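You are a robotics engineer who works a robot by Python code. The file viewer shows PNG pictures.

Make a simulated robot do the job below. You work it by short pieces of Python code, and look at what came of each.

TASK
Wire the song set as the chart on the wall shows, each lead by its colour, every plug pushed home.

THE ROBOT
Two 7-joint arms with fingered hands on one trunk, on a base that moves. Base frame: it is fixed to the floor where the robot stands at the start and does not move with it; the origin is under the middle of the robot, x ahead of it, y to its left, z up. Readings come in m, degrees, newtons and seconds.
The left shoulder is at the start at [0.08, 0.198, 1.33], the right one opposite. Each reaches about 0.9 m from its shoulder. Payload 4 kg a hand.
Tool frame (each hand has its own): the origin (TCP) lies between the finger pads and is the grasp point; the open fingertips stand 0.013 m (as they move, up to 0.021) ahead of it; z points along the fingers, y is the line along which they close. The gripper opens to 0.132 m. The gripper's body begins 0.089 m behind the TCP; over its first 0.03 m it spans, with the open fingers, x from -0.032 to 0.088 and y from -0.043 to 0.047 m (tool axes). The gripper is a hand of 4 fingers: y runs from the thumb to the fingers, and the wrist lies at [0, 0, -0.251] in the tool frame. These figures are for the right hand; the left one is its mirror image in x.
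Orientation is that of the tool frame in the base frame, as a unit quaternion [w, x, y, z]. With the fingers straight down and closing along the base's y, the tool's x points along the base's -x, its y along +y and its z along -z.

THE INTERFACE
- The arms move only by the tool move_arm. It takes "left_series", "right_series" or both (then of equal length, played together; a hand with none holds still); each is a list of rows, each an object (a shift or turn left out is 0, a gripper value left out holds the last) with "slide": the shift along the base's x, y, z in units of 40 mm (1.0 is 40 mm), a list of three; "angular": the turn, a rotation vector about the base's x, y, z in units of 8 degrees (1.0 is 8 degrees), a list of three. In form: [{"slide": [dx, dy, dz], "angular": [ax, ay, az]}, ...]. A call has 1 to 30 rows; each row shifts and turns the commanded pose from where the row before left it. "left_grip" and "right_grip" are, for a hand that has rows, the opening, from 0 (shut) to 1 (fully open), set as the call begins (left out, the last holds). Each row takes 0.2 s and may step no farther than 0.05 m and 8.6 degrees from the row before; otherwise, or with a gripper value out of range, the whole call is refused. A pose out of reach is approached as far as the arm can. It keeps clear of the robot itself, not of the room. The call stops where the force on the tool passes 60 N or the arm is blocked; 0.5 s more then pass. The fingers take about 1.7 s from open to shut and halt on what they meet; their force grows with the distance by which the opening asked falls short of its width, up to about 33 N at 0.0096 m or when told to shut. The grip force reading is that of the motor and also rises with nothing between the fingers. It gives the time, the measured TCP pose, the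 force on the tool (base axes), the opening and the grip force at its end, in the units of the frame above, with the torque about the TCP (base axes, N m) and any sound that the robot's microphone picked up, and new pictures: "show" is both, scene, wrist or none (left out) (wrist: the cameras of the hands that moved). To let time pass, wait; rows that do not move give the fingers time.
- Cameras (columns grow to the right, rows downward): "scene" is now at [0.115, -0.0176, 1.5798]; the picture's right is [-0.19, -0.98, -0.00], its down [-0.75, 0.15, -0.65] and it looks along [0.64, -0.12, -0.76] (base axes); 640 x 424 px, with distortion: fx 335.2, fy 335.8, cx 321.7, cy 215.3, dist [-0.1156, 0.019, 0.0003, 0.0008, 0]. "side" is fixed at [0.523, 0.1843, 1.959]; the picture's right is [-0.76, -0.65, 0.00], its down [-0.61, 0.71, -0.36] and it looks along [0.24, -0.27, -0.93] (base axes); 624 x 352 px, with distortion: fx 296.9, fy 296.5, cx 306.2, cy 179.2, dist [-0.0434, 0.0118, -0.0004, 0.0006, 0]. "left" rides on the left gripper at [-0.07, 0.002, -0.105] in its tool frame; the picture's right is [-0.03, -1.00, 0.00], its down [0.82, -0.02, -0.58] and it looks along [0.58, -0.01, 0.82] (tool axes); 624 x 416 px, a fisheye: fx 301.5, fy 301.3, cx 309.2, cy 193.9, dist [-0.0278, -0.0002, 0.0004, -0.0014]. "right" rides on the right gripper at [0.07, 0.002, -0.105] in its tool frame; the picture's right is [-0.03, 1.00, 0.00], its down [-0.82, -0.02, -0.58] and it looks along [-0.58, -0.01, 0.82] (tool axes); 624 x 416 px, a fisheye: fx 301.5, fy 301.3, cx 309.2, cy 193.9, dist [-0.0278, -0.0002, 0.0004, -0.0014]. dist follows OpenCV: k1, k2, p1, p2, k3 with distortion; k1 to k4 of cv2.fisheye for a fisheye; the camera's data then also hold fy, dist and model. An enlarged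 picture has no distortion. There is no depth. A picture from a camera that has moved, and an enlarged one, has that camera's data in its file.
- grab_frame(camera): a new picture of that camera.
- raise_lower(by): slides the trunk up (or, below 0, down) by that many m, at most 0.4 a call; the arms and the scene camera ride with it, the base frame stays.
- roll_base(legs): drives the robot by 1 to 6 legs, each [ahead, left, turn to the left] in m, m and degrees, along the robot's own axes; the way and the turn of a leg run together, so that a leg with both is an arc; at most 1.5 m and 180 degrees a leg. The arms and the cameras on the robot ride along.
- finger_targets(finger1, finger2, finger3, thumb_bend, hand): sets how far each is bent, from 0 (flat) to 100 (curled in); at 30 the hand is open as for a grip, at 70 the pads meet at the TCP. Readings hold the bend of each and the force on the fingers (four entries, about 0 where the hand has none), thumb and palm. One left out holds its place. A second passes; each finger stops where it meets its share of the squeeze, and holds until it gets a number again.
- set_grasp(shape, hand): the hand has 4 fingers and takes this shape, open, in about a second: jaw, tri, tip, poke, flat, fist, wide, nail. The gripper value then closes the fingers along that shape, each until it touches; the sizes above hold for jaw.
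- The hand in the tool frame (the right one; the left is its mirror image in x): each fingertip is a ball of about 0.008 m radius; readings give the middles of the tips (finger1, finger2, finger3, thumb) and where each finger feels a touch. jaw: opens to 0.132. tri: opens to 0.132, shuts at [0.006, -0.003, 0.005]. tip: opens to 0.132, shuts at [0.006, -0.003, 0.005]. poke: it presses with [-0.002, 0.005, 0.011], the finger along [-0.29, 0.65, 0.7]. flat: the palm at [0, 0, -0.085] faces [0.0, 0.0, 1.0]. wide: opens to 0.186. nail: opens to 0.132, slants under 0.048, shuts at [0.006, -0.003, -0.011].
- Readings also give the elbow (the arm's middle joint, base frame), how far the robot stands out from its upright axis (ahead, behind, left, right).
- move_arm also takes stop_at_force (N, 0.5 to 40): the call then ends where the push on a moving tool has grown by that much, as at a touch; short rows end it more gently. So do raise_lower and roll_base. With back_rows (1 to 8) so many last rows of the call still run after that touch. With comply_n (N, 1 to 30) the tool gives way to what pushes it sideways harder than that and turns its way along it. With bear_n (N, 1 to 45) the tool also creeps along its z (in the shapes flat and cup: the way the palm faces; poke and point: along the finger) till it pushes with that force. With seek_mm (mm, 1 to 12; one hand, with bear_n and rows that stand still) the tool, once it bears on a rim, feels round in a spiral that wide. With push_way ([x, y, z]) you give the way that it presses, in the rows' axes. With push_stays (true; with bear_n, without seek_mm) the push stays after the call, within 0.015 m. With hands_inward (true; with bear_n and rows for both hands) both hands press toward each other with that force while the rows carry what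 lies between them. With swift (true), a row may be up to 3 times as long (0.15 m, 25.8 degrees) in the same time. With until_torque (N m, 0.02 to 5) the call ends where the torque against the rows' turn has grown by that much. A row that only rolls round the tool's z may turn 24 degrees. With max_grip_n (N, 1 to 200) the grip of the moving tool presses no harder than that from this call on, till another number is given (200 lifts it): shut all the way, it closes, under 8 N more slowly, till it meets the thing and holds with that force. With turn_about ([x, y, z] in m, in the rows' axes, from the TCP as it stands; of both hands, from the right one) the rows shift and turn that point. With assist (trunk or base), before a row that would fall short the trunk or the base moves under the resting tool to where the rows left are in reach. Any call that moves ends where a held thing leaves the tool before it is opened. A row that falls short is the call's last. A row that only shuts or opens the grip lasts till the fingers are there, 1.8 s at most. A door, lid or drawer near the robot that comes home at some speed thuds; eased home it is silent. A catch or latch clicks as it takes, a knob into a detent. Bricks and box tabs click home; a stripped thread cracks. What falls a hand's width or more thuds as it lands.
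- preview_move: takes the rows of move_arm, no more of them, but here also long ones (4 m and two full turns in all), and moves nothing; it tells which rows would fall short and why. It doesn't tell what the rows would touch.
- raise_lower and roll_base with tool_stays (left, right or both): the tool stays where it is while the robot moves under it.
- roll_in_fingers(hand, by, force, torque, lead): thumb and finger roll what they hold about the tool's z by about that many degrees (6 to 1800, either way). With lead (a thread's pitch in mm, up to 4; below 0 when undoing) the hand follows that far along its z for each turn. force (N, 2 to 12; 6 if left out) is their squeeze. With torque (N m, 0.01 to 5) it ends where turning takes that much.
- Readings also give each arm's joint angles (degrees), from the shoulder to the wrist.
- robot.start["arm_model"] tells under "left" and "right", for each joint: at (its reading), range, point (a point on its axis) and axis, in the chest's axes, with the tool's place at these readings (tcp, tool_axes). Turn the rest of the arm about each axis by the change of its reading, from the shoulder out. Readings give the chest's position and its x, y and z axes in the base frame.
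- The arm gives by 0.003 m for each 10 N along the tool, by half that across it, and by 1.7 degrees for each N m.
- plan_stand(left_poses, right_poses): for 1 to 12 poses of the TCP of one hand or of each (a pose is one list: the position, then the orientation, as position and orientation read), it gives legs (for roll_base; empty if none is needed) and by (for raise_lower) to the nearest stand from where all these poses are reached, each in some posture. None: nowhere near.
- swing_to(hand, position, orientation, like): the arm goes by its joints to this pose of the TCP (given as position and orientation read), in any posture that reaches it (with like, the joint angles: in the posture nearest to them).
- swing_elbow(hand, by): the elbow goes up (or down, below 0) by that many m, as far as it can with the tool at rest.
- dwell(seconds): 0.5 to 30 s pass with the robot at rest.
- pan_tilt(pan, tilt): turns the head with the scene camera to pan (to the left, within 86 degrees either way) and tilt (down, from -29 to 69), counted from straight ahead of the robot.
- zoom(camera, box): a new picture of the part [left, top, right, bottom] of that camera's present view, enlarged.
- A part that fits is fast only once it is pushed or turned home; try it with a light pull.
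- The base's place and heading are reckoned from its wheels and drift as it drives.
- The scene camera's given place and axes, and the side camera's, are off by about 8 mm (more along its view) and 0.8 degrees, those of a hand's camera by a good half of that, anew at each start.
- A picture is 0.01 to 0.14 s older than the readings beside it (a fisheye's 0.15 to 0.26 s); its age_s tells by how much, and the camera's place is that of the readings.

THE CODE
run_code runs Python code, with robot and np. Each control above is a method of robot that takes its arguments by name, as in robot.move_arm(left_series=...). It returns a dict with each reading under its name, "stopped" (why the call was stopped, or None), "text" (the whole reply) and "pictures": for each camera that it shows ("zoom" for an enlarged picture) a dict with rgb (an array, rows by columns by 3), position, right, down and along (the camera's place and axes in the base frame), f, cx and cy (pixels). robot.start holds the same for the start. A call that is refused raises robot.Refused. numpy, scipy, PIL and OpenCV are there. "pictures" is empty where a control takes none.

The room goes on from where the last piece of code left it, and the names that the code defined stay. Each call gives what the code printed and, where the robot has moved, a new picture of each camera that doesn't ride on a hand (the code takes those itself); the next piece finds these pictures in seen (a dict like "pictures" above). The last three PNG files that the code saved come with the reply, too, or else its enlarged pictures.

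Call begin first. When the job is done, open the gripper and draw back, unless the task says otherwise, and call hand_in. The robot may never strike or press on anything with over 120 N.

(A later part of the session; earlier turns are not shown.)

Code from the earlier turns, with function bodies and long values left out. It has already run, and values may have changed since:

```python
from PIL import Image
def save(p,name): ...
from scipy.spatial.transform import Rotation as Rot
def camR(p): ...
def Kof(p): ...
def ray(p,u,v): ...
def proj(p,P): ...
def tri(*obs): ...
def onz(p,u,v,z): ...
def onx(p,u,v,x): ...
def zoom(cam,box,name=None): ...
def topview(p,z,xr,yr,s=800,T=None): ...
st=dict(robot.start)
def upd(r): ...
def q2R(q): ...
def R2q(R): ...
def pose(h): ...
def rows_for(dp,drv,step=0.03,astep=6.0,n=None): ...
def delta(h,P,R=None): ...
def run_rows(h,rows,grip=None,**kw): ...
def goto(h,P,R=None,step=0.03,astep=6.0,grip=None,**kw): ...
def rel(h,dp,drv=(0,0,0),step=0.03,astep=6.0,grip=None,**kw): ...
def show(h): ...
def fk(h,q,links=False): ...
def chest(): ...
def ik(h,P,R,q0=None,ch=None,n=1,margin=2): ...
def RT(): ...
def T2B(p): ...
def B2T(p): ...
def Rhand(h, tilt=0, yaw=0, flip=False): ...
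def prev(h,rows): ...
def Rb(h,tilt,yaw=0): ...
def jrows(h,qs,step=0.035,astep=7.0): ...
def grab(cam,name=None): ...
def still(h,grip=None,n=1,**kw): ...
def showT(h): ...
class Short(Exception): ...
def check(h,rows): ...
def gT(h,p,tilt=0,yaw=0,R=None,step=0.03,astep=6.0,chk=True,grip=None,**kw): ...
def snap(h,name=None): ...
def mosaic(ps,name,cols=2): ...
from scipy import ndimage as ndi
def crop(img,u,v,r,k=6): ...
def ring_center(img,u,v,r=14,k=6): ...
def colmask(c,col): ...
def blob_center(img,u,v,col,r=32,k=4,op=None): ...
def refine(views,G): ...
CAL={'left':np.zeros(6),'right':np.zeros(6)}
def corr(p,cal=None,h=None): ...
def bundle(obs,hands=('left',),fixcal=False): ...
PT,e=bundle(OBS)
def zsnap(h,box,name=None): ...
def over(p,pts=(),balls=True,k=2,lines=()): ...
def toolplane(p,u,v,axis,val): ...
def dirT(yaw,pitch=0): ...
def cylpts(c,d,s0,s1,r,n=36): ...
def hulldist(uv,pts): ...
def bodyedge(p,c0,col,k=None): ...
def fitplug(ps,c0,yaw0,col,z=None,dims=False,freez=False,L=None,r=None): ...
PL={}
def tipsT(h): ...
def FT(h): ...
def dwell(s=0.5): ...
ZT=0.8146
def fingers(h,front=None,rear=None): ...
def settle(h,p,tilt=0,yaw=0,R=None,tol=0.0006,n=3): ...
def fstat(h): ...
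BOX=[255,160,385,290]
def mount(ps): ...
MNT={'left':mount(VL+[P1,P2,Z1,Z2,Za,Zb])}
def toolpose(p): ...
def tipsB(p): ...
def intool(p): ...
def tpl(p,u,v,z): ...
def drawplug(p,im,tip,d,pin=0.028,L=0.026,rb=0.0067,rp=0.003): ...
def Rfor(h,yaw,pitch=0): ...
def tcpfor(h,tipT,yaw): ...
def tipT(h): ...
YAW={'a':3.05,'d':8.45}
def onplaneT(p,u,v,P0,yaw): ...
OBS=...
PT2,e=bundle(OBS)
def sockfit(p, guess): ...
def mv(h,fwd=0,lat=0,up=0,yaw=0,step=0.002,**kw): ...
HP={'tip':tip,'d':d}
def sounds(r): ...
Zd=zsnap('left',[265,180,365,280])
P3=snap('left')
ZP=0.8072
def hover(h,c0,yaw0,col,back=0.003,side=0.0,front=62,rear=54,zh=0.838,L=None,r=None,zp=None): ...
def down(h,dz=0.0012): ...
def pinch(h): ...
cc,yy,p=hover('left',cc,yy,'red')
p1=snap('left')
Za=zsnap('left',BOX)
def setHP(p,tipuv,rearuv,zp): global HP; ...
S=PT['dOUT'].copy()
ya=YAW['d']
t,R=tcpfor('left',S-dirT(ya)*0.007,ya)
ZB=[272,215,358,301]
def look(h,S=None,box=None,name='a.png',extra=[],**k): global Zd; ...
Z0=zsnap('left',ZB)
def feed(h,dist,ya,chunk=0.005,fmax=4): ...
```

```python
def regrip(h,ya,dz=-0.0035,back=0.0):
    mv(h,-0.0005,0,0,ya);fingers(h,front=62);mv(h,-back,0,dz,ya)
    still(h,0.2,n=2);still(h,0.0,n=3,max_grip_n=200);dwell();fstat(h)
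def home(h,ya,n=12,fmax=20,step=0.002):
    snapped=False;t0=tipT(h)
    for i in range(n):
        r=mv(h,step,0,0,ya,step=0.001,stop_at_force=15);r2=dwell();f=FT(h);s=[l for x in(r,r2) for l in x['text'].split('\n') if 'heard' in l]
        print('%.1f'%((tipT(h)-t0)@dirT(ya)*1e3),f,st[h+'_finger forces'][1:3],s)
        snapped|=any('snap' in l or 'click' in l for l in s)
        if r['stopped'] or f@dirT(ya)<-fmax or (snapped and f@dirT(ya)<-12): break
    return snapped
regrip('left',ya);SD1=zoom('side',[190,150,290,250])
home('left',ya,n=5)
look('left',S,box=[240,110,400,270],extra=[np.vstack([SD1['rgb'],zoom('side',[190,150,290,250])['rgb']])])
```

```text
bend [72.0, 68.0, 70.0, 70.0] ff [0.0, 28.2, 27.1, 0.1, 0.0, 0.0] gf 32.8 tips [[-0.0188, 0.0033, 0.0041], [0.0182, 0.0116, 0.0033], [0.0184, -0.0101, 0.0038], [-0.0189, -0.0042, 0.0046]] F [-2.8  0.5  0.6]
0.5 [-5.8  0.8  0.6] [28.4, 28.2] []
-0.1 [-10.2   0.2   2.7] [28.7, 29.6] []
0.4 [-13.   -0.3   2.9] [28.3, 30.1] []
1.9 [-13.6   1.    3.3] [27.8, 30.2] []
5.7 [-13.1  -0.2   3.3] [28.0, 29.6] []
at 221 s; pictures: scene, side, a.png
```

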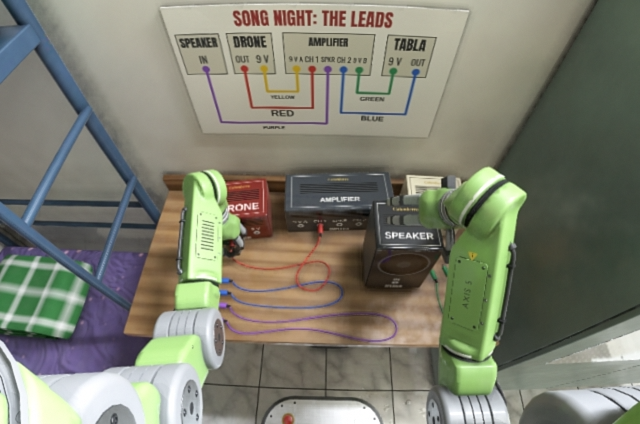

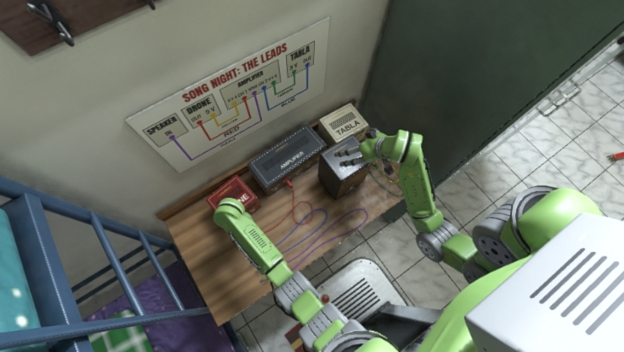

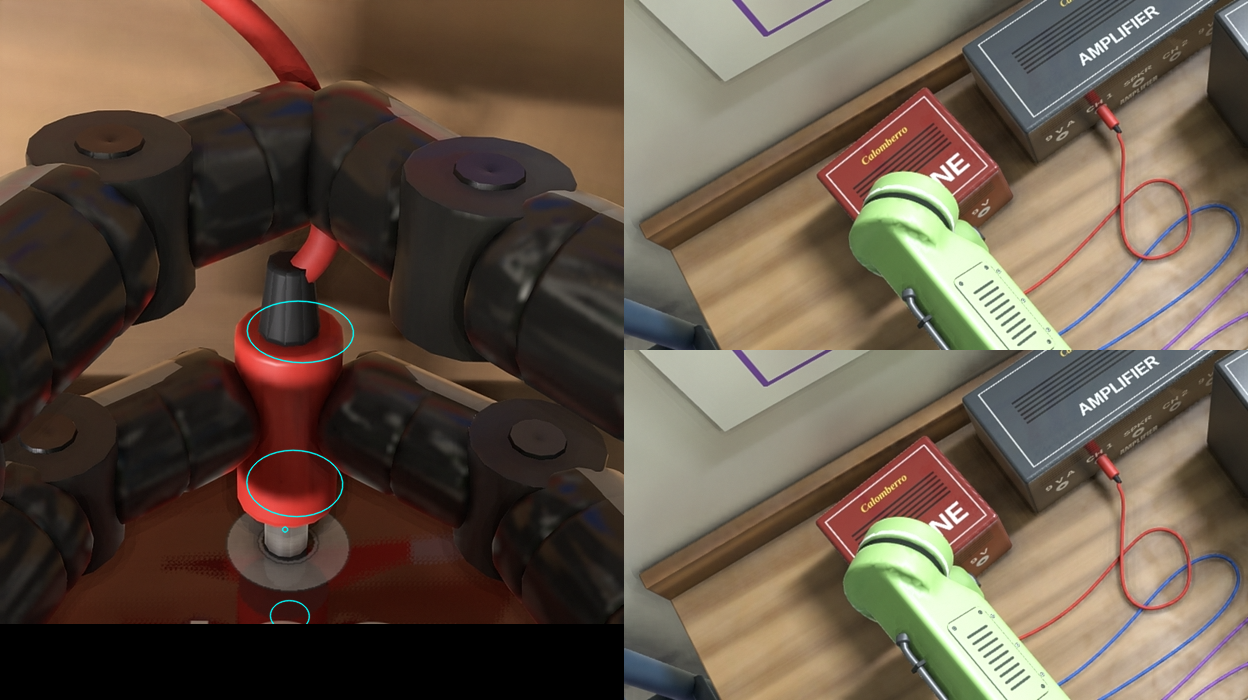

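```python
mv('left',-0.005,0,0,ya);dwell();print(FT('left'))
for uv in[(817,173),(927,87),(998,166)]: print(B2T(onz(SD1,(uv[0]-624)*SD1['rgb'].shape[1]/624,uv[1],0.915)))
showT('right')
gT('right',[0.76,0.05,1.08],35,25,grip=0.05);showT('right')
gT('right',[0.86,0.25,1.00],35,55,step=0.02);showT('right');dwell()
VR=[snap('right','a.png')];print(tipsT('right'))
```

```text
[-0.8  1.7 -0.3]
[0.9358 0.4372 0.915 ]
[0.9562 0.2923 0.915 ]
[0.8345 0.2746 0.915 ]
right pT [ 0.7373 -0.0812  1.0941] zT [ 0.5409  0.0019 -0.8411] xT [-0.8407 -0.0293 -0.5407] FT [-0.3 -0.1  0.8] w 0.1318 q [0.2, -23.6, 52.2, 107.6, 133.4, 130.0, 41.2] chest 1.395
right pT [0.7602 0.0517 1.0809] zT [ 0.5231  0.2411 -0.8175] xT [-0.7433 -0.3403 -0.576 ] FT [-0.8  0.3  0.1] w 0.013 q [-12.8, -15.8, 45.7, 103.0, 145.2, 121.7, 39.1] chest 1.395
Traceback (most recent call last):
  File "code40", line 6, in <module>
    gT('right',[0.86,0.25,1.00],35,55,step=0.02);showT('right');dwell()
    ~~^^^^^^^^^^^^^^^^^^^^^^^^^^^^^^^^^^^^^^^^^^
  File "code14", line 12, in gT
    if chk: check(h,rows)
            ~~~~~^^^^^^^^
  File "code14", line 8, in check
    if 'every row is in reach' not in t: raise Short(t)
                                         ^^^^^^^^^^^^^^
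Short: right hand would fall short: row 12 (row 12: joint 3, 5 at its end (1 is at the shoulder); short by 0.021 m and 3.0 degrees; another posture of the arm reaches the last pose; with assist the robot looks for a place from which the rows are in reach)
right fingertips at the last pose, as now bent (base frame): [[0.878, 0.019, 0.985], [0.9, 0.038, 1.006], [0.916, 0.02, 1.006], [0.896, -0.002, 0.985]]
at 225 s; pictures: scene, side
```

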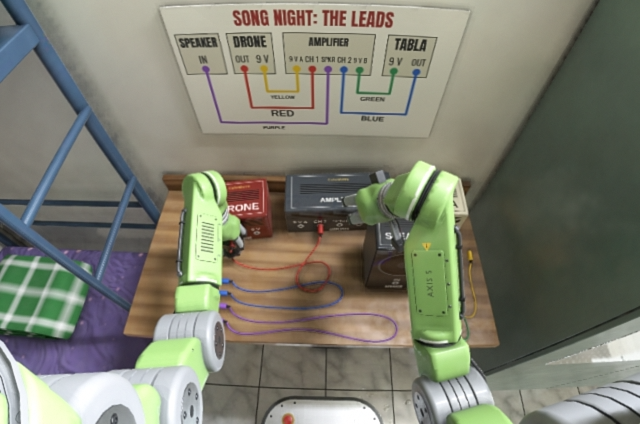

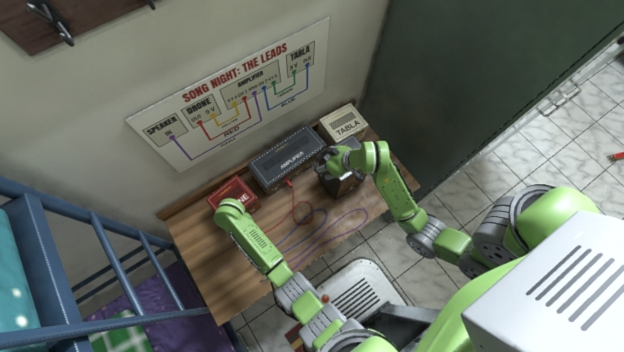

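```python
for t,y in[(35,25),(35,35),(45,30),(45,20),(40,42)]:
    e,q=ik('right',T2B([0.875,0.31,0.93]),Rhand('right',t,y))[0];print(t,y,round(e,3),q.round())
e,q=ik('right',T2B([0.875,0.31,0.93]),Rhand('right',38,32))[0]
c_,C_=chest();print(B2T(fk('right',q,True)[2]@C_.T+c_));print(B2T(fk('left',st['left_joint angles'],True)[2]@C_.T+c_))
```

```text
35 25 0.0 [-38.  33.  10.  50. 153.  69.  85.]
35 35 0.0 [-35.  32.  11.  51. 161.  69.  71.]
45 30 0.0 [-37.  24.  12.  57. 159.  57.  84.]
45 20 0.0 [-40.  26.  11.  56. 146.  59. 100.]
40 42 0.155 [-35.  39. -12.  70. 162.  68.  66.]
[[ 0.3174 -0.077   1.4952]
 [ 0.3174 -0.0772  1.3951]
 [ 0.3832 -0.0302  1.2478]
 [ 0.4944  0.0493  1.1438]
 [ 0.5755  0.1074  1.1143]
 [ 0.7438  0.2279  1.128 ]
 [ 0.7803  0.2508  1.0729]]
[[0.3194 0.3181 1.4945]
 [0.3193 0.3179 1.3945]
 [0.3585 0.323  1.2313]
 [0.4684 0.3378 1.1003]
 [0.5687 0.3513 1.0757]
 [0.773  0.379  1.0993]
 [0.7732 0.3789 1.0293]]
at 225 s; pictures: none, as the robot has not moved
```

```python
gT('right',[0.85,0.22,1.02],40,28,step=0.02);showT('right');dwell();VR=[snap('right')]
gT('right',[0.875,0.305,0.965],40,30,step=0.015,stop_at_force=6);showT('right');dwell();VR.append(snap('right'));print(tipsT('right'),FT('left'))
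mosaic(VR,'a.png')
```

```text
right pT [0.8474 0.2188 1.0199] zT [ 0.5648  0.3005 -0.7686] xT [-0.677  -0.3637 -0.6398] FT [ 0.2  0.3 -0.2] w 0.0074 q [-30.1, 9.2, 27.1, 79.4, 152.0, 90.5, 64.7] chest 1.396
right pT [0.8776 0.3043 0.9641] zT [ 0.555   0.3204 -0.7677] xT [-0.6634 -0.3862 -0.6408] FT [-0.5 -0.  -0.4] w 0.0074 q [-36.1, 25.4, 14.9, 60.1, 156.0, 71.2, 76.8] chest 1.396
[[0.8625 0.3098 0.948 ]
 [0.8866 0.323  0.9728]
 [0.8979 0.3045 0.9726]
 [0.8745 0.2888 0.95  ]] [-0.7  1.   0.8]
at 233 s; pictures: scene, side, a.png
```

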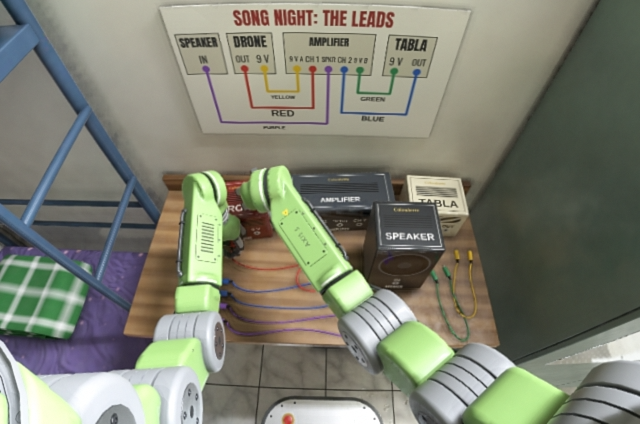

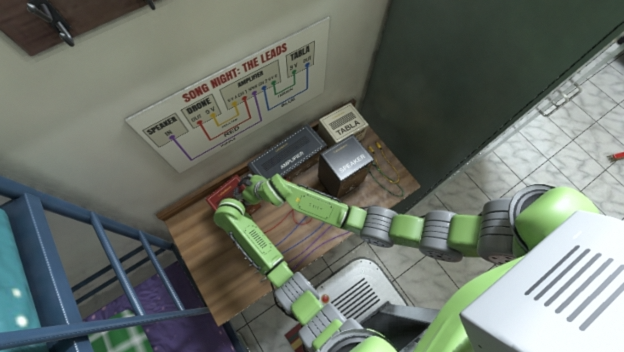

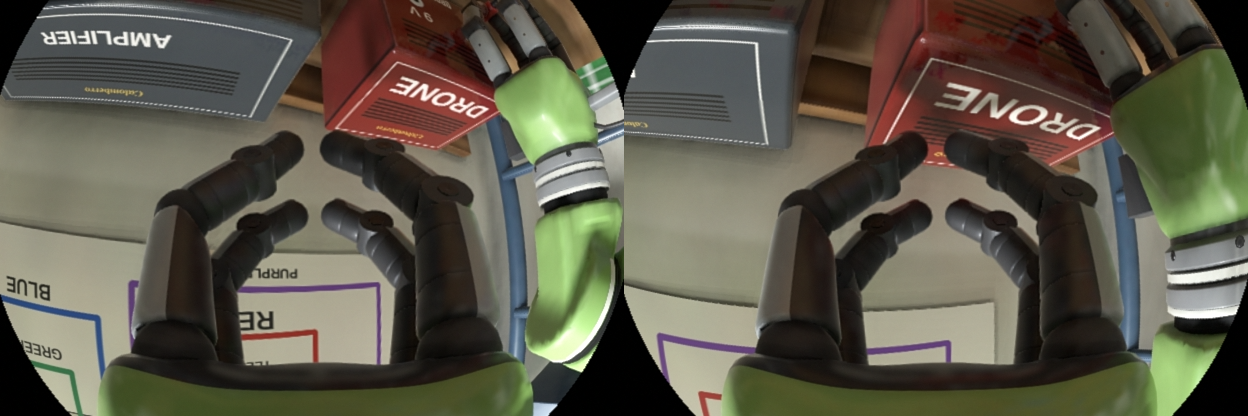

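```python
rel('right',T2B([0.008,0.022,0]),step=0.01,stop_at_force=5)
r=rel('right',[0,0,-0.06],step=0.003,stop_at_force=8);dwell();print(tipsT('right'),FT('right'),st['right_finger forces'])
for i in range(5):
    if FT('right')[2]>12: break
    rel('right',[0,0,-0.0015]);dwell();print(FT('right'),tipsT('right')[:,2])
print(FT('left'))
home('left',ya,n=13);print(FT('right'))
look('left',S,box=[240,110,400,270],extra=[np.vstack([SD1['rgb'],zoom('side',[190,150,290,250])['rgb']])])
```

```text
STOPPED: stopped in row 10 (right hand): the force on the tool changed by as much as was asked; the commanded pose now lies on the row's line, as far along as the tool got
[[0.8695 0.3333 0.9299]
 [0.8936 0.3465 0.9547]
 [0.9049 0.328  0.9545]
 [0.8814 0.3133 0.9305]] [0.5 1.2 3. ] [2.3, 0.1, 0.1, 0.1, 0.3, 0.1]
[-0.4 -0.   4.4] [0.9298 0.9546 0.9544 0.9304]
[-0.  -1.8  6.9] [0.9288 0.9536 0.9534 0.9294]
[-1.2 -2.   8. ] [0.9289 0.9538 0.9537 0.9305]
[-2.4 -0.2 11.3] [0.9282 0.9534 0.9532 0.9279]
[-2.  -0.5 10.7] [0.9294 0.9529 0.9527 0.9283]
[1.4 1.  0.1]
0.3 [-6.  1.  2.] [27.3, 28.9] []
0.5 [-8.7  0.6  2.8] [27.9, 29.0] []
0.9 [-13.3  -0.5   3. ] [28.0, 29.3] []
1.6 [-13.    0.5   2.9] [27.8, 29.4] []
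3.8 [-13.4   0.5   3.1] [27.6, 29.7] []
5.3 [-13.    0.6   3. ] [27.8, 29.2] []
7.5 [-13.   0.   5.] [28.4, 29.8] []
9.8 [-10.8  -1.3   3.8] [28.5, 28.4] ['heard: snap']
10.4 [-17.   -0.9   5.6] [28.6, 29.6] []
[ 0.4 -0.3  9.1]
at 254 s; pictures: scene, side, a.png
```

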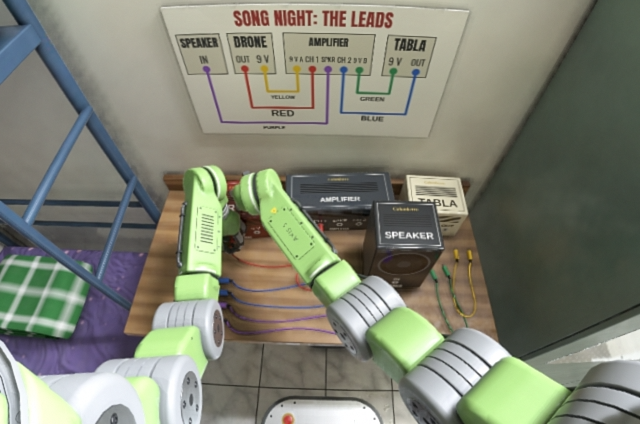

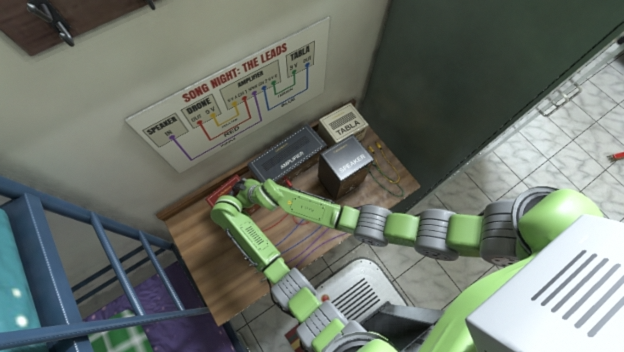

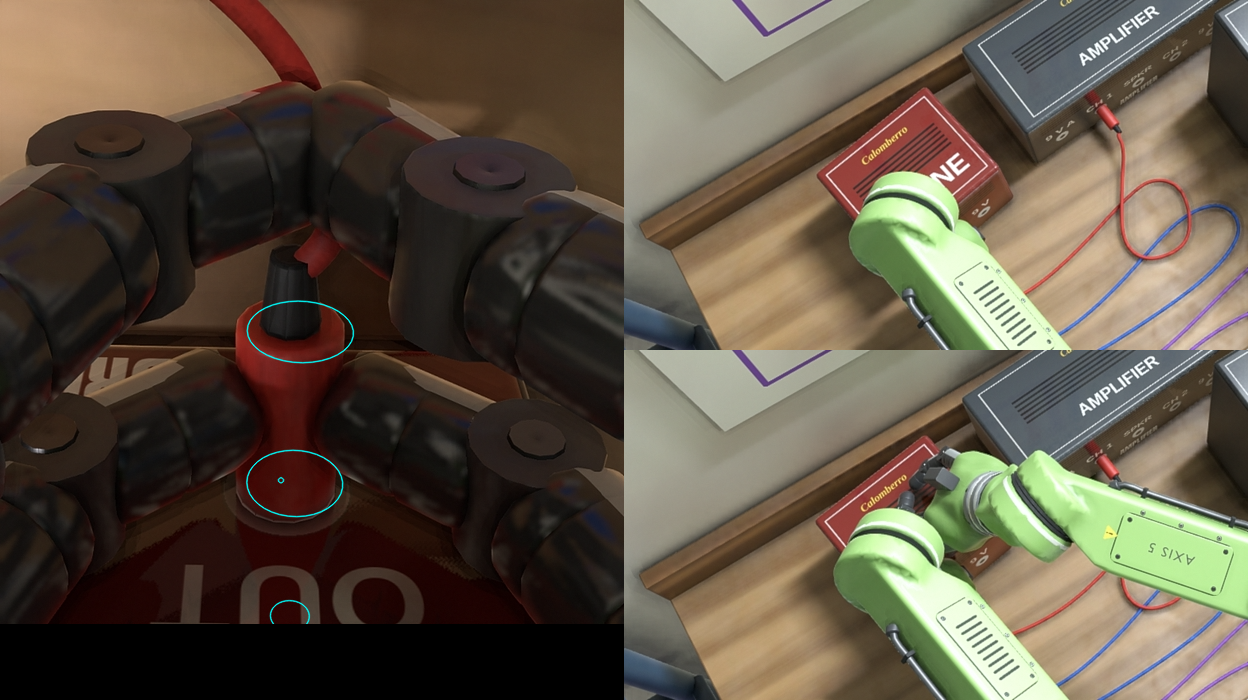

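```python
def release(h,ya,back=0.005):
    mv(h,-back,0,0,ya);dwell();print('eased',FT(h));still(h,0.25,n=4)
    mv(h,-0.012,0,0.07,ya,step=0.01,stop_at_force=6)
release('left',ya)
rel('right',[0,0,0.05],step=0.01)
gT('left',[0.70,0.42,0.97],15,0)
gT('right',[0.80,0.15,1.04],35,20);gT('right',[0.70,0.0,1.10],25,0,grip=0.9);gT('right',[0.66,-0.18,1.10],20,0);showT('right')
VR=[]
for p,t,y in [([0.63,-0.2,0.98],15,0),([0.62,-0.12,0.90],15,-10),([0.64,-0.24,0.92],15,15)]:
    try:
        gT('right',p,t,y,stop_at_force=8) if False else gT('right',p,t,y);showT('right');dwell();VR.append(snap('right'))
    except Short as e: print(p,e)
mosaic(VR,'a.png')
```

```text
eased [-4.7 -0.5  2.6]
STOPPED: stopped in row 4 (right hand): the held thing left the tool; the commanded pose is now the measured one
right pT [ 0.6581 -0.1787  1.1009] zT [ 0.3426 -0.0067 -0.9394] xT [-0.9395 -0.0002 -0.3426] FT [0.6 1.3 0. ] w 0.1173 q [20.8, -38.8, 75.5, 96.3, 125.0, 150.8, 10.7] chest 1.399
right pT [ 0.631  -0.1997  0.9775] zT [ 0.2597  0.002  -0.9657] xT [-0.9657  0.0014 -0.2597] FT [ 0.4 -0.1 -1.1] w 0.1173 q [25.8, -34.2, 51.6, 100.7, 138.7, 131.8, 18.3] chest 1.399
right pT [ 0.6199 -0.1195  0.9026] zT [ 0.2483 -0.051  -0.9673] xT [-0.9523  0.1698 -0.2535] FT [-0.9  0.1 -0.4] w 0.1173 q [6.3, -35.3, 34.7, 106.9, 142.4, 111.8, 56.9] chest 1.399
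right pT [ 0.6387 -0.2408  0.9179] zT [ 0.2478  0.079  -0.9656] xT [-0.9326 -0.2503 -0.2598] FT [ 0.3 -0.5 -0.2] w 0.1173 q [34.8, -24.4, 42.1, 91.0, 149.5, 123.0, 0.1] chest 1.399
at 276 s; pictures: scene, side, a.png
```

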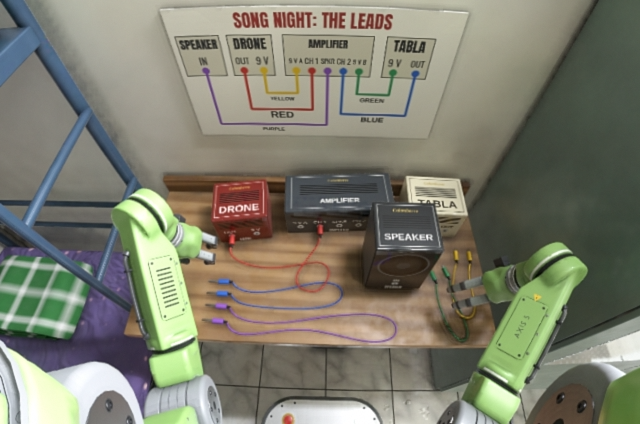

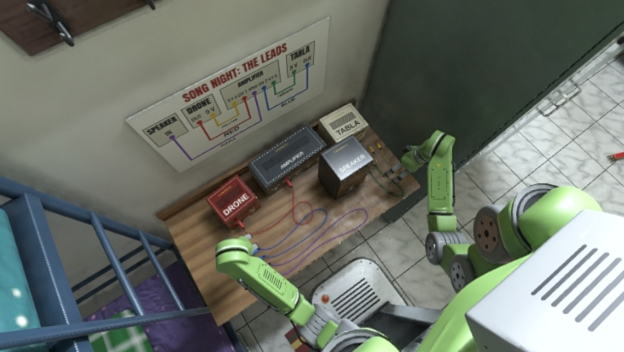

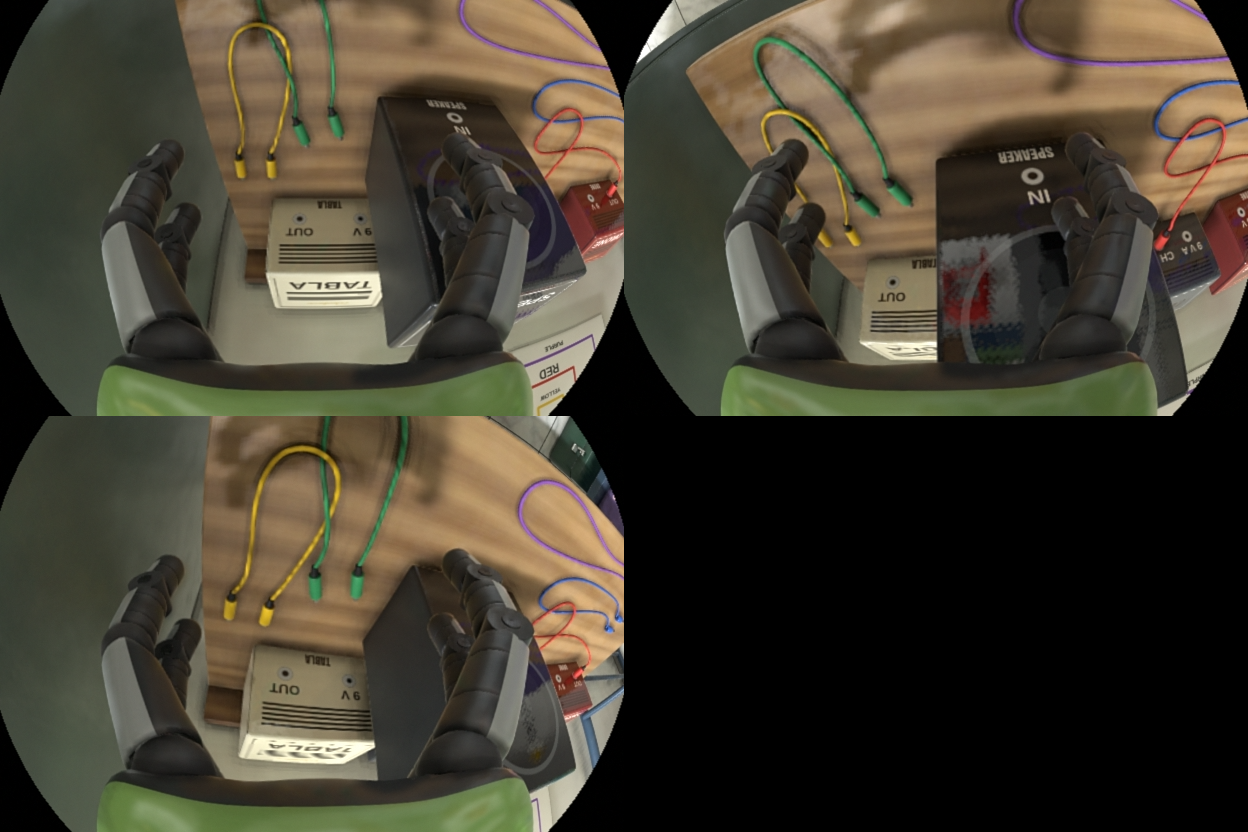

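```python
gT('right',[0.72,-0.235,0.90],5,-5,grip=0.5);dwell();VR.append(snap('right'));showT('right')
Zy=zsnap('right',[210,60,370,220])
gT('right',[0.63,-0.2,0.93],10,0);gT('right',[0.60,-0.02,0.92],15,-25,grip=0.9);dwell();VR.append(snap('right'));showT('right')
gT('right',[0.66,0.12,0.91],15,-10);dwell();VR.append(snap('right'));showT('right')
mosaic(VR[3:]+[Zy],'a.png')
```

```text
right pT [ 0.7207 -0.2346  0.9005] zT [ 0.0877 -0.0162 -0.996 ] xT [-0.9927  0.0815 -0.0888] FT [-0.6 -0.9 -0.3] w 0.0657 q [21.2, -4.8, 36.4, 73.6, 137.3, 124.7, 29.8] chest 1.4
right pT [ 0.5972 -0.0192  0.9198] zT [ 0.2334 -0.1079 -0.9664] xT [-0.876   0.4081 -0.2571] FT [-0.5  0.1 -0.1] w 0.1184 q [-21.7, -34.1, 32.7, 111.6, 126.1, 123.7, 90.4] chest 1.398
right pT [0.6609 0.1199 0.9115] zT [ 0.2521 -0.0447 -0.9667] xT [-0.9519  0.1686 -0.256 ] FT [-0.6  0.7  0.2] w 0.1184 q [-37.2, -12.7, 30.3, 91.9, 126.5, 122.8, 91.6] chest 1.399
at 285 s; pictures: scene, side, a.png
```

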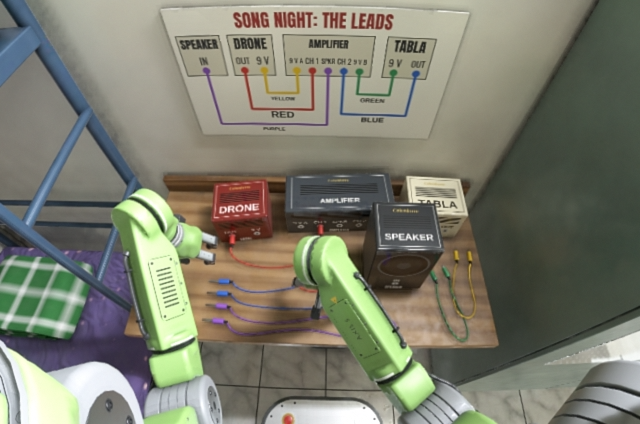

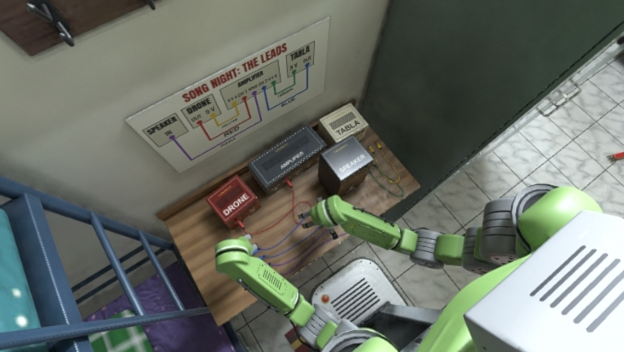

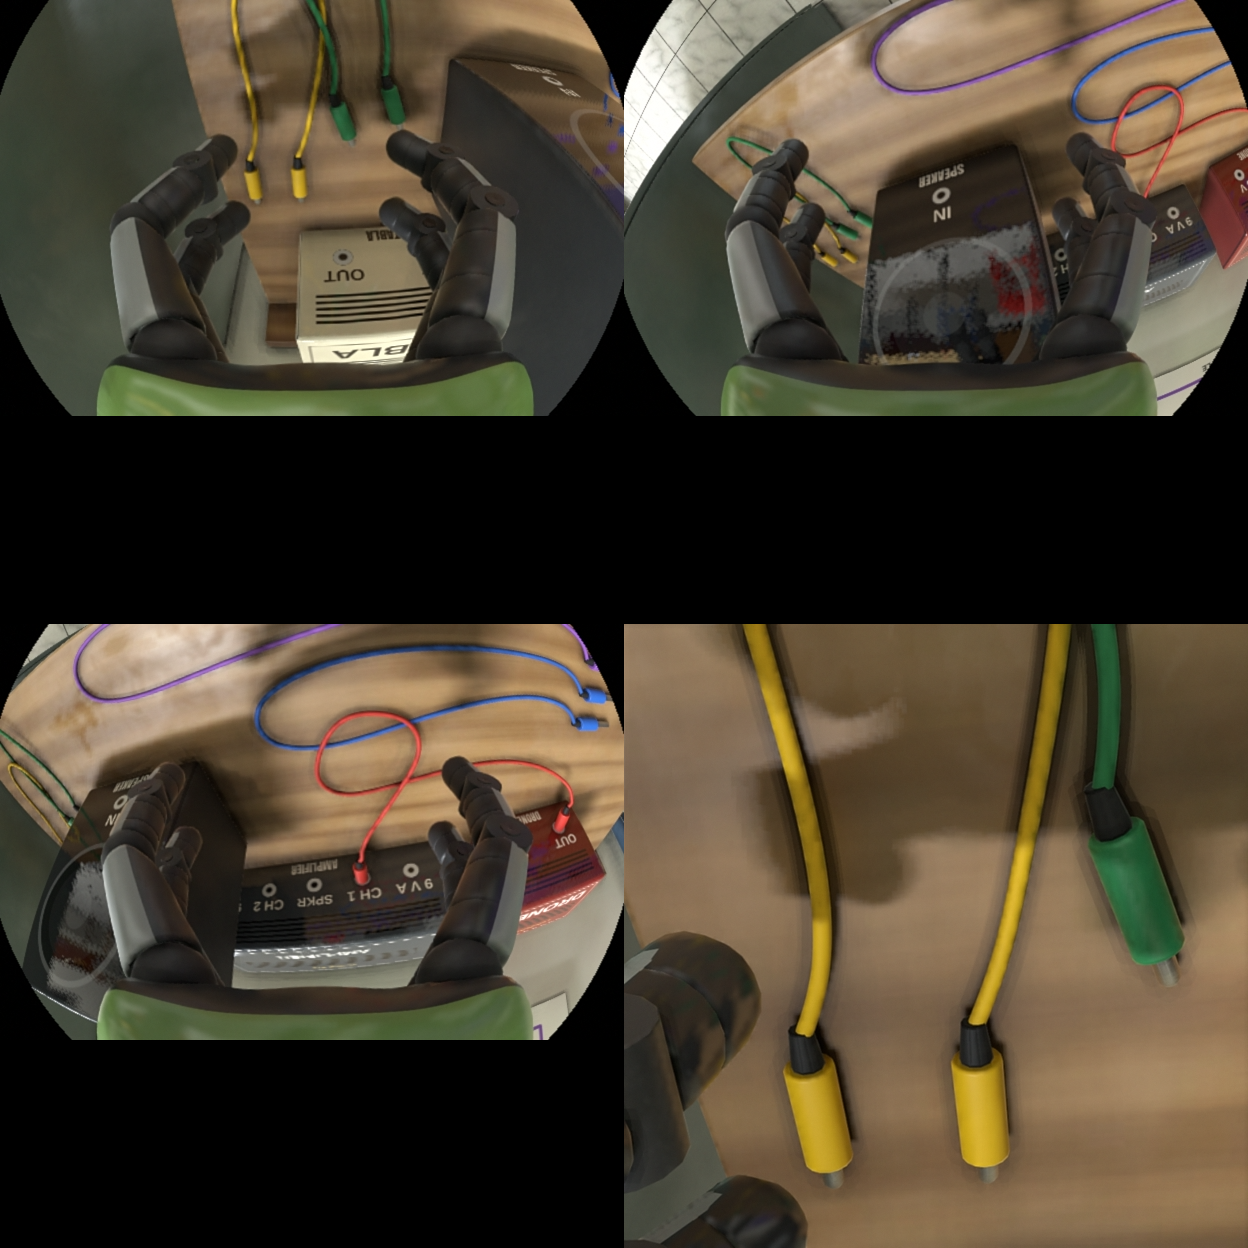

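```python
def dark_center(img,u,v,r=5,k=8):
    g=crop(img,u,v,r,k).astype(float).mean(2);t=(g.min()+np.percentile(g,70))/2;lab,n=ndi.label(g<t);i=lab[np.unravel_index(np.argmin(g+np.hypot(*(np.mgrid[:g.shape[0],:g.shape[1]]-r*k))*1.0),g.shape)]
    y,x=ndi.center_of_mass(lab==i);return np.array([x/k+u-r,y/k+v-r])
GR=[dict(sIN=(455,118),yellow1=(240,169),yellow2=(271,168),green1=(301,134),green2=(336,124)),
dict(sIN=(408,176),a9VA=(563,237),green2=(275,193),green1=(243,205),yellow2=(228,237)),
dict(yellow1=(230,191),yellow2=(267,197),green1=(316,171),green2=(357,170)),
dict(yellow1=(253,185),yellow2=(299,182),green1=(344,122),green2=(394,105)),
dict(sIN=(317,195),a9VA=(549,213)),
dict(a9VA=(411,246),aSPKR=(314,261),aCH2=(269,266),blue1=(589,100),blue2=(596,72))]
OBR=refine(VR,GR)
for i,n,uv in[(0,'tOUT',(300,218)),(0,'t9V',(362,218)),(1,'tOUT',(268,282)),(2,'tOUT',(285,257)),(2,'t9V',(349,264)),(3,'tOUT',(343,256))]:
    OBR.append((VR[i],n,dark_center(VR[i]['rgb'],*uv)));print(n,uv,OBR[-1][2])
OBR=[(p,n.replace('blue','blueB'),uv) for p,n,uv in OBR]
CALL=CAL['left'].copy()
PT3,e=bundle(OBS+OBR,hands=('left','right'))
for n,x in PT3.items(): print(n,x)
MNT['right']=mount(VR+[Zy]);print(MNT['right'])
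still('right',0.2,n=4);dwell();p=zsnap('right',[225,110,405,290]);mosaic([over(p,k=1)],'a.png',1)
```

```text
tOUT (300, 218) [299.2682 218.3314]
t9V (362, 218) [360.038  218.2598]
tOUT (268, 282) [268.2408 281.8272]
tOUT (285, 257) [284.8847 256.9893]
t9V (349, 264) [348.8758 264.247 ]
tOUT (343, 256) [342.5533 256.4894]
rms px 0.41100628606511225 max 1.5927328056073125
left cal mm [-3.3383 -3.2854 -1.4907] deg [ 0.0436 -0.1591  0.1377] sd [0.5705 0.9265 1.1207] [0.1469 0.113  0.0818]
right cal mm [ 0.6216 -1.8352 -5.9507] deg [ 0.1822 -0.4178 -0.2296] sd [1.3326 1.5309 1.5687] [0.2267 0.1755 0.1682]
a9VA [0.8561 0.1923 0.8371]
a9VB [ 0.8686 -0.0273  0.8382]
aCH1 [0.8575 0.138  0.8378]
aCH2 [0.8646 0.0281 0.8381]
aSPKR [0.8615 0.0828 0.8379]
blue1 [0.7015 0.3916 0.8063]
blue2 [0.6633 0.3916 0.8069]
d9V [0.8282 0.3139 0.8378]
dOUT [0.8181 0.3829 0.8373]
green1 [ 0.7368 -0.2116  0.8058]
green2 [ 0.7261 -0.1742  0.8053]
purple1 [0.6289 0.388  0.8079]
purple2 [0.5904 0.3898 0.8083]
red1 [0.7691 0.377  0.8065]
red2 [0.7308 0.3784 0.8063]
sIN [ 0.6888 -0.0586  0.8379]
t9V [ 0.855  -0.1384  0.8371]
tOUT [ 0.8492 -0.219   0.839 ]
yellow1 [ 0.788  -0.2897  0.8059]
yellow2 [ 0.79   -0.2512  0.8053]
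[[  69.2779    2.4536 -107.7058]
 [  71.9632    1.1097 -103.4729]
 [  69.1374    1.2244 -103.6054]
 [  69.1645    3.5312 -105.8938]
 [  69.7619    1.4762 -104.7608]
 [  71.6793    0.8383 -103.3953]
 [  69.1645    3.5312 -105.8938]]
(array([ 0.0693,  0.0015, -0.1048]), array([[-0.0251, -0.8162, -0.5773],
       [ 0.9997, -0.0203, -0.0147],
       [ 0.0003, -0.5775,  0.8164]]))
at 288 s; pictures: scene, side, a.png
```

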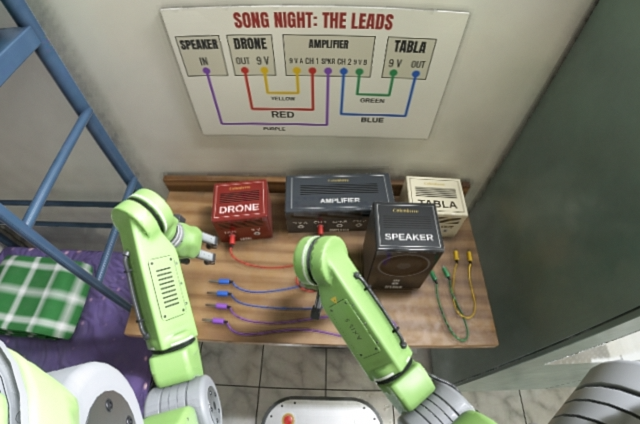

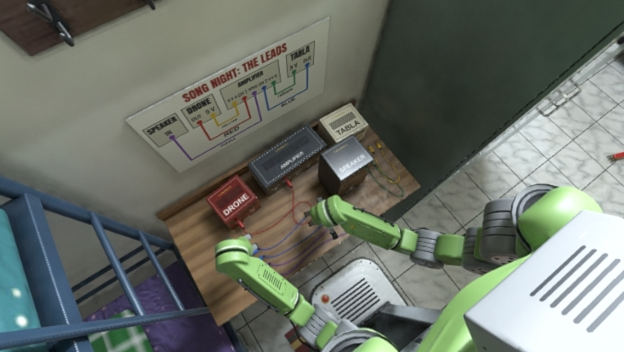

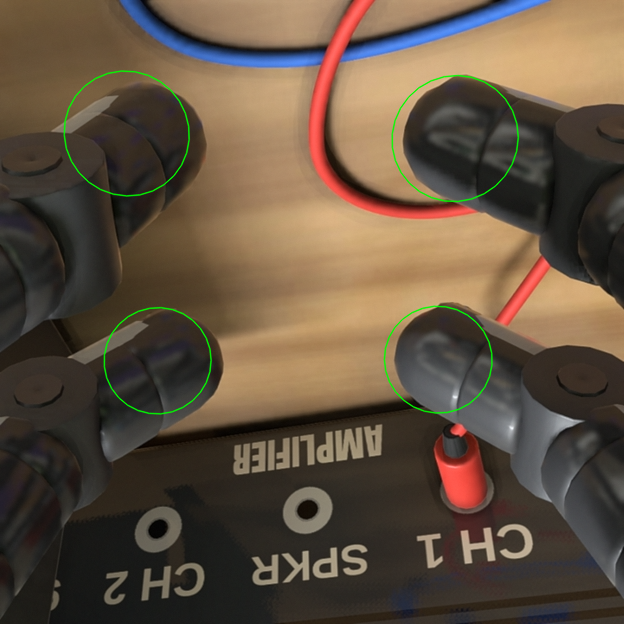

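```python
CAL['right'][0]-=0.0016;CAL['right'][1]-=0.0004
for k in('sIN','t9V','tOUT','green1','green2','yellow1','yellow2'): PT[k]=PT3[k]
def oz(p,u,v,z): return B2T(onz(corr(p) if 'hand' in p else p,u,v,z))
print('spk FR',oz(VR[0],380,97,0.805),oz(VR[3],452,60,0.805),oz(VR[4],254,190,0.805))
print('spk FL',oz(VR[0],495,101,0.805),oz(VR[4],390,145,0.805))
print('spk BR',oz(VR[0],366,185,0.805),oz(VR[2],364,222,0.805))
print('spk BL',oz(VR[5],246,217,0.805))
for p,a in[(VR[0],[(228,200),(208,330)]),(VR[2],[(206,230),(195,355)]),(VR[3],[(240,250),(226,345)])]:
    for uv in a: print('ward at wall u=1.0',onplaneT(p,*uv,[1.01,0,0],0))
SC=grab('scene');print(oz(SC,462,392,0),oz(SC,499,346,0.801),oz(SC,124,333,0.801))
print('table edge',oz(VR[0],176,0,0.801),oz(VR[0],247,250,0.801),oz(VR[1],63,70,0.801),oz(VR[4],68,160,0.801))
for n in('yellow1','yellow2','green1','green2'): PL[n]=fitplug([VR[3],VR[2],VR[0]],PT[n],0,n[:-1],dims=True,freez=True,L=0.024,r=0.006)
fitplug([Zy],PT['yellow2'],0,'yellow',dims=True,L=0.024,r=0.006)
for uv in[(351,398),(353,432),(362,528),(365,551),(356,548),(374,548)]: print(oz(Zy,*uv,0.8065))
SPK0=zoom('side',[290,110,410,220],'a.png');SPK0s=zoom('scene',[340,170,480,310],'b.png')
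```

```text
spk FR [ 0.6896 -0.1307  0.805 ] [ 0.6906 -0.1324  0.805 ] [ 0.6894 -0.1311  0.805 ]
spk FL [0.683  0.0078 0.805 ] [0.6916 0.012  0.805 ]
spk BR [ 0.8244 -0.1317  0.805 ] [ 0.8069 -0.1358  0.805 ]
spk BL [0.808  0.0155 0.805 ]
ward at wall u=1.0 [ 1.01   -0.3841  0.6756]
ward at wall u=1.0 [ 1.01   -0.3804  0.9547]
ward at wall u=1.0 [ 1.01   -0.3421  0.7199]
ward at wall u=1.0 [ 1.01   -0.3275  0.9435]
ward at wall u=1.0 [ 1.01   -0.3871  0.6906]
ward at wall u=1.0 [ 1.01   -0.3808  0.8626]
[ 0.5146 -0.5192  0.    ] [ 0.535  -0.3254  0.801 ] [0.5687 0.6266 0.801 ]
table edge [ 0.5732 -0.3176  0.801 ] [ 1.001  -0.3249  0.801 ] [ 0.5389 -0.3139  0.801 ] [ 0.5396 -0.3152  0.801 ]
yellow c [ 0.7885 -0.2917  0.8045] yaw -4.6 L 0.0204 r 0.0063 rms mm 0.59
yellow c [ 0.7898 -0.2528  0.8046] yaw -4.1 L 0.0199 r 0.0064 rms mm 0.56
green c [ 0.7379 -0.2129  0.8034] yaw 15.7 L 0.0246 r 0.0053 rms mm 0.59
green c [ 0.7273 -0.1749  0.8031] yaw 16.4 L 0.0236 r 0.0054 rms mm 0.57
yellow c [ 0.7897 -0.2521  0.8053] yaw -3.6 L 0.0230 r 0.0061 rms mm 0.20
[ 0.7634 -0.2499  0.8065]
[ 0.7725 -0.2507  0.8065]
[ 0.8009 -0.2523  0.8065]
[ 0.8084 -0.2525  0.8065]
[ 0.8072 -0.2546  0.8065]
[ 0.8076 -0.2501  0.8065]
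at 288 s; pictures: a.png, b.png
```

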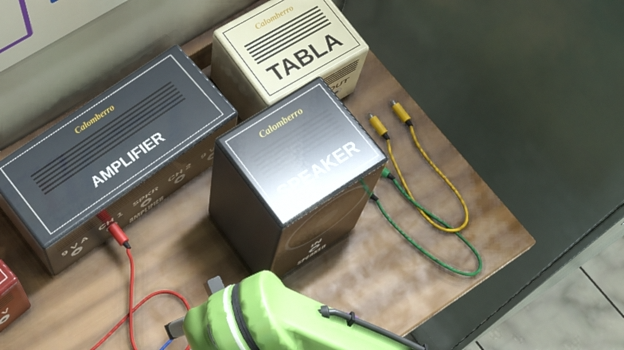

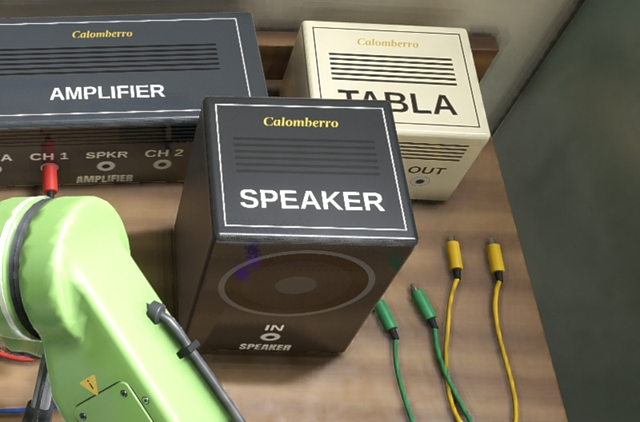

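```python
gT('right',[0.60,0.0,0.96],15,-15);gT('right',[0.60,-0.21,0.97],20,0,grip=0.3);showT('right');print(st['stands out'])
gT('left',[0.72,0.46,0.97],20,30,grip=0.9);dwell();A=snap('left')
gT('left',[0.74,0.44,1.05],45,55);dwell();B=snap('left')
mosaic([A,B],'a.png')
SC=grab('scene');SD=grab('side')
for nm,a,b in[('front post',(130,304),(205,311)),('front post up',(0,200),(30,332)),('back post',(157,218),(170,247))]: print(nm,B2T(tri((SC,*a),(SD,*b))[0]))
for p,t,y in[([0.749,-0.059,0.99],20,-90),([0.749,-0.059,1.07],20,-90),([0.70,0.2,1.07],20,-50),([0.78,0.53,1.07],20,0),([0.78,0.53,0.99],20,0)]:
    e,q=ik('left',T2B(p),Rhand('left',t,y),ch=(chest()[0]*[1,1,0]+[0,0,1.425],chest()[1]))[0];print(p,round(e,3),q.round())
```

```text
right pT [ 0.5981 -0.2099  0.9696] zT [ 0.3353  0.0043 -0.9421] xT [-0.9421  0.0015 -0.3353] FT [-0.1  0.2  0.3] w 0.0398 q [33.7, -32.4, 36.3, 117.2, 143.2, 131.9, 12.2] chest 1.385
[0.489, 0.275, 0.365, 0.393]
front post [0.6281 0.6376 0.8043]
front post up [0.8705 1.0856 0.9409]
back post [0.9112 0.6443 0.795 ]
[0.749, -0.059, 0.99] 0.0 [-34.  27.  16.  63. 158. 116.  -2.]
[0.749, -0.059, 1.07] 0.0 [-34.  27.  26.  64. 149. 132.  -8.]
[0.7, 0.2, 1.07] 0.0 [ -9. -20.  55.  93. 136. 145.  -2.]
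[0.78, 0.53, 1.07] 0.0 [ 30.   6.  38.  80. 139. 136.  14.]
[0.78, 0.53, 0.99] 0.0 [ 30.   7.  25.  82. 150. 119.  23.]
at 298 s; pictures: scene, side, a.png
```

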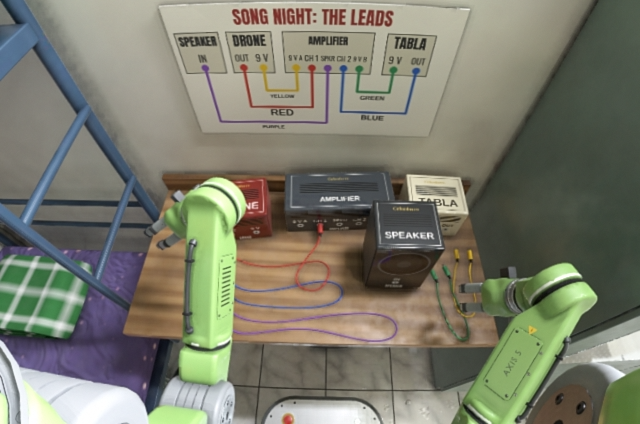

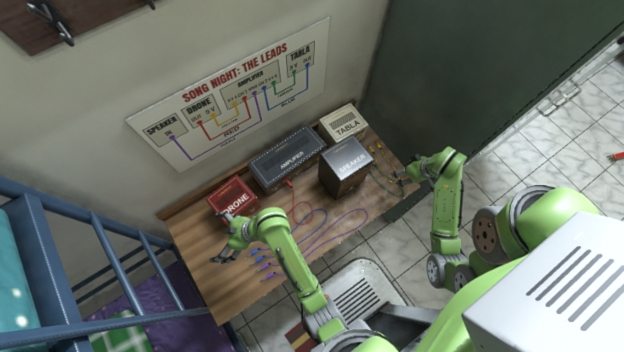

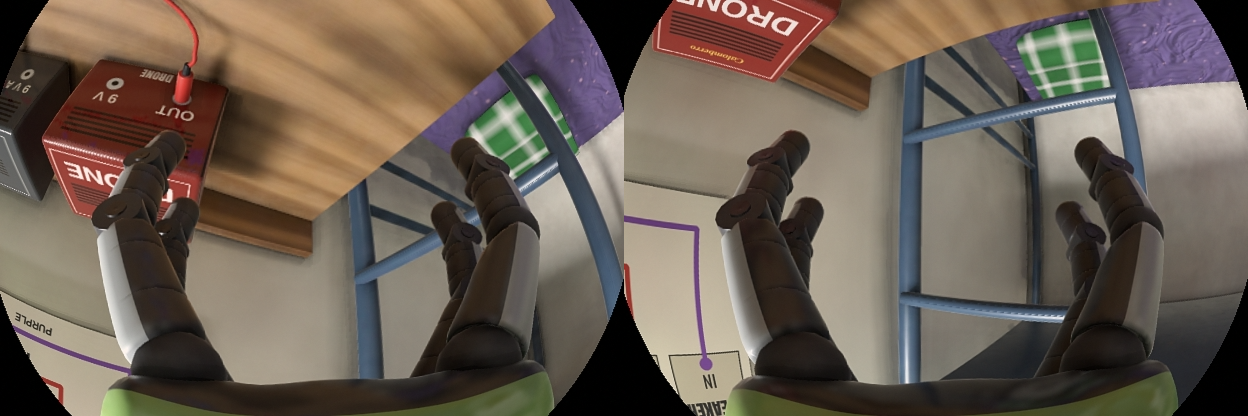

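```python
print('rung back',B2T(tri((corr(A),366,276),(corr(B),288,137))[0]),'rung front',B2T(tri((corr(A),562,158),(corr(B),497,93))[0]))
print('table left',oz(A,555,15,0.801),oz(A,313,221,0.801),oz(A,450,108,0.801),'drone BL',oz(A,228,90,0.805))
gT('left',[0.72,0.38,1.07],20,0)
upd(robot.raise_lower(by=0.035));showT('left');showT('right')
gT('left',[0.71,0.2,1.09],20,-50);upd(robot.set_grasp(shape='wide',hand='left'));print(st['left_fingertips'],st['left_width'])
gT('left',[0.749,-0.05,1.075],20,-90);dwell();showT('left');print(tipsT('left'))
SPK=np.array([[0.689,-0.131],[0.689,0.013],[0.809,0.013],[0.809,-0.131]])
def boxlines(C,z0,z1):
    return [([*C[i],z],[*C[(i+1)%4],z]) for i in range(4) for z in(z0,z1)]
p=snap('left');Image.fromarray(over(p,lines=boxlines(SPK,0.803,1.012))).save('a.png')
```

```text
rung back [0.9783 0.7175 0.8882] rung front [0.6393 0.6677 0.9075]
table left [0.5478 0.6307 0.801 ] [0.9978 0.6295 0.801 ] [0.7152 0.6302 0.801 ] drone BL [0.8193 0.4216 0.805 ]
left pT [0.7206 0.381  1.1049] zT [ 0.3423 -0.0055 -0.9396] xT [ 0.9396 -0.0041  0.3423] FT [-0.2 -0.3 -0.1] w 0.1194 q [12.1, -20.7, 59.0, 94.8, 123.1, 149.7, 18.9] chest 1.428
right pT [ 0.5991 -0.2105  1.0042] zT [ 0.3337  0.0021 -0.9427] xT [-0.9427  0.0011 -0.3337] FT [-1.1 -0.7 -0.2] w 0.0398 q [33.5, -32.9, 36.2, 116.5, 144.5, 129.5, 13.7] chest 1.428
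[[-0.0181, 0.1012, -0.0124], [0.0185, 0.1014, -0.012], [0.0188, -0.1017, -0.0122], [-0.0186, -0.1004, -0.0142]] 0.186
left pT [ 0.7524 -0.0502  1.0746] zT [-0.0035 -0.342  -0.9397] xT [ 0.0046 -0.9397  0.3419] FT [ 0.3  0.1 -1.1] w 0.1859 q [-32.6, 21.0, 37.4, 57.2, 149.9, 130.6, -8.5] chest 1.428
[[ 0.6507 -0.029   1.0814]
 [ 0.6503 -0.0629  1.0937]
 [ 0.8543 -0.0633  1.0923]
 [ 0.8533 -0.0278  1.0814]]
at 308 s; pictures: scene, side, a.png
```

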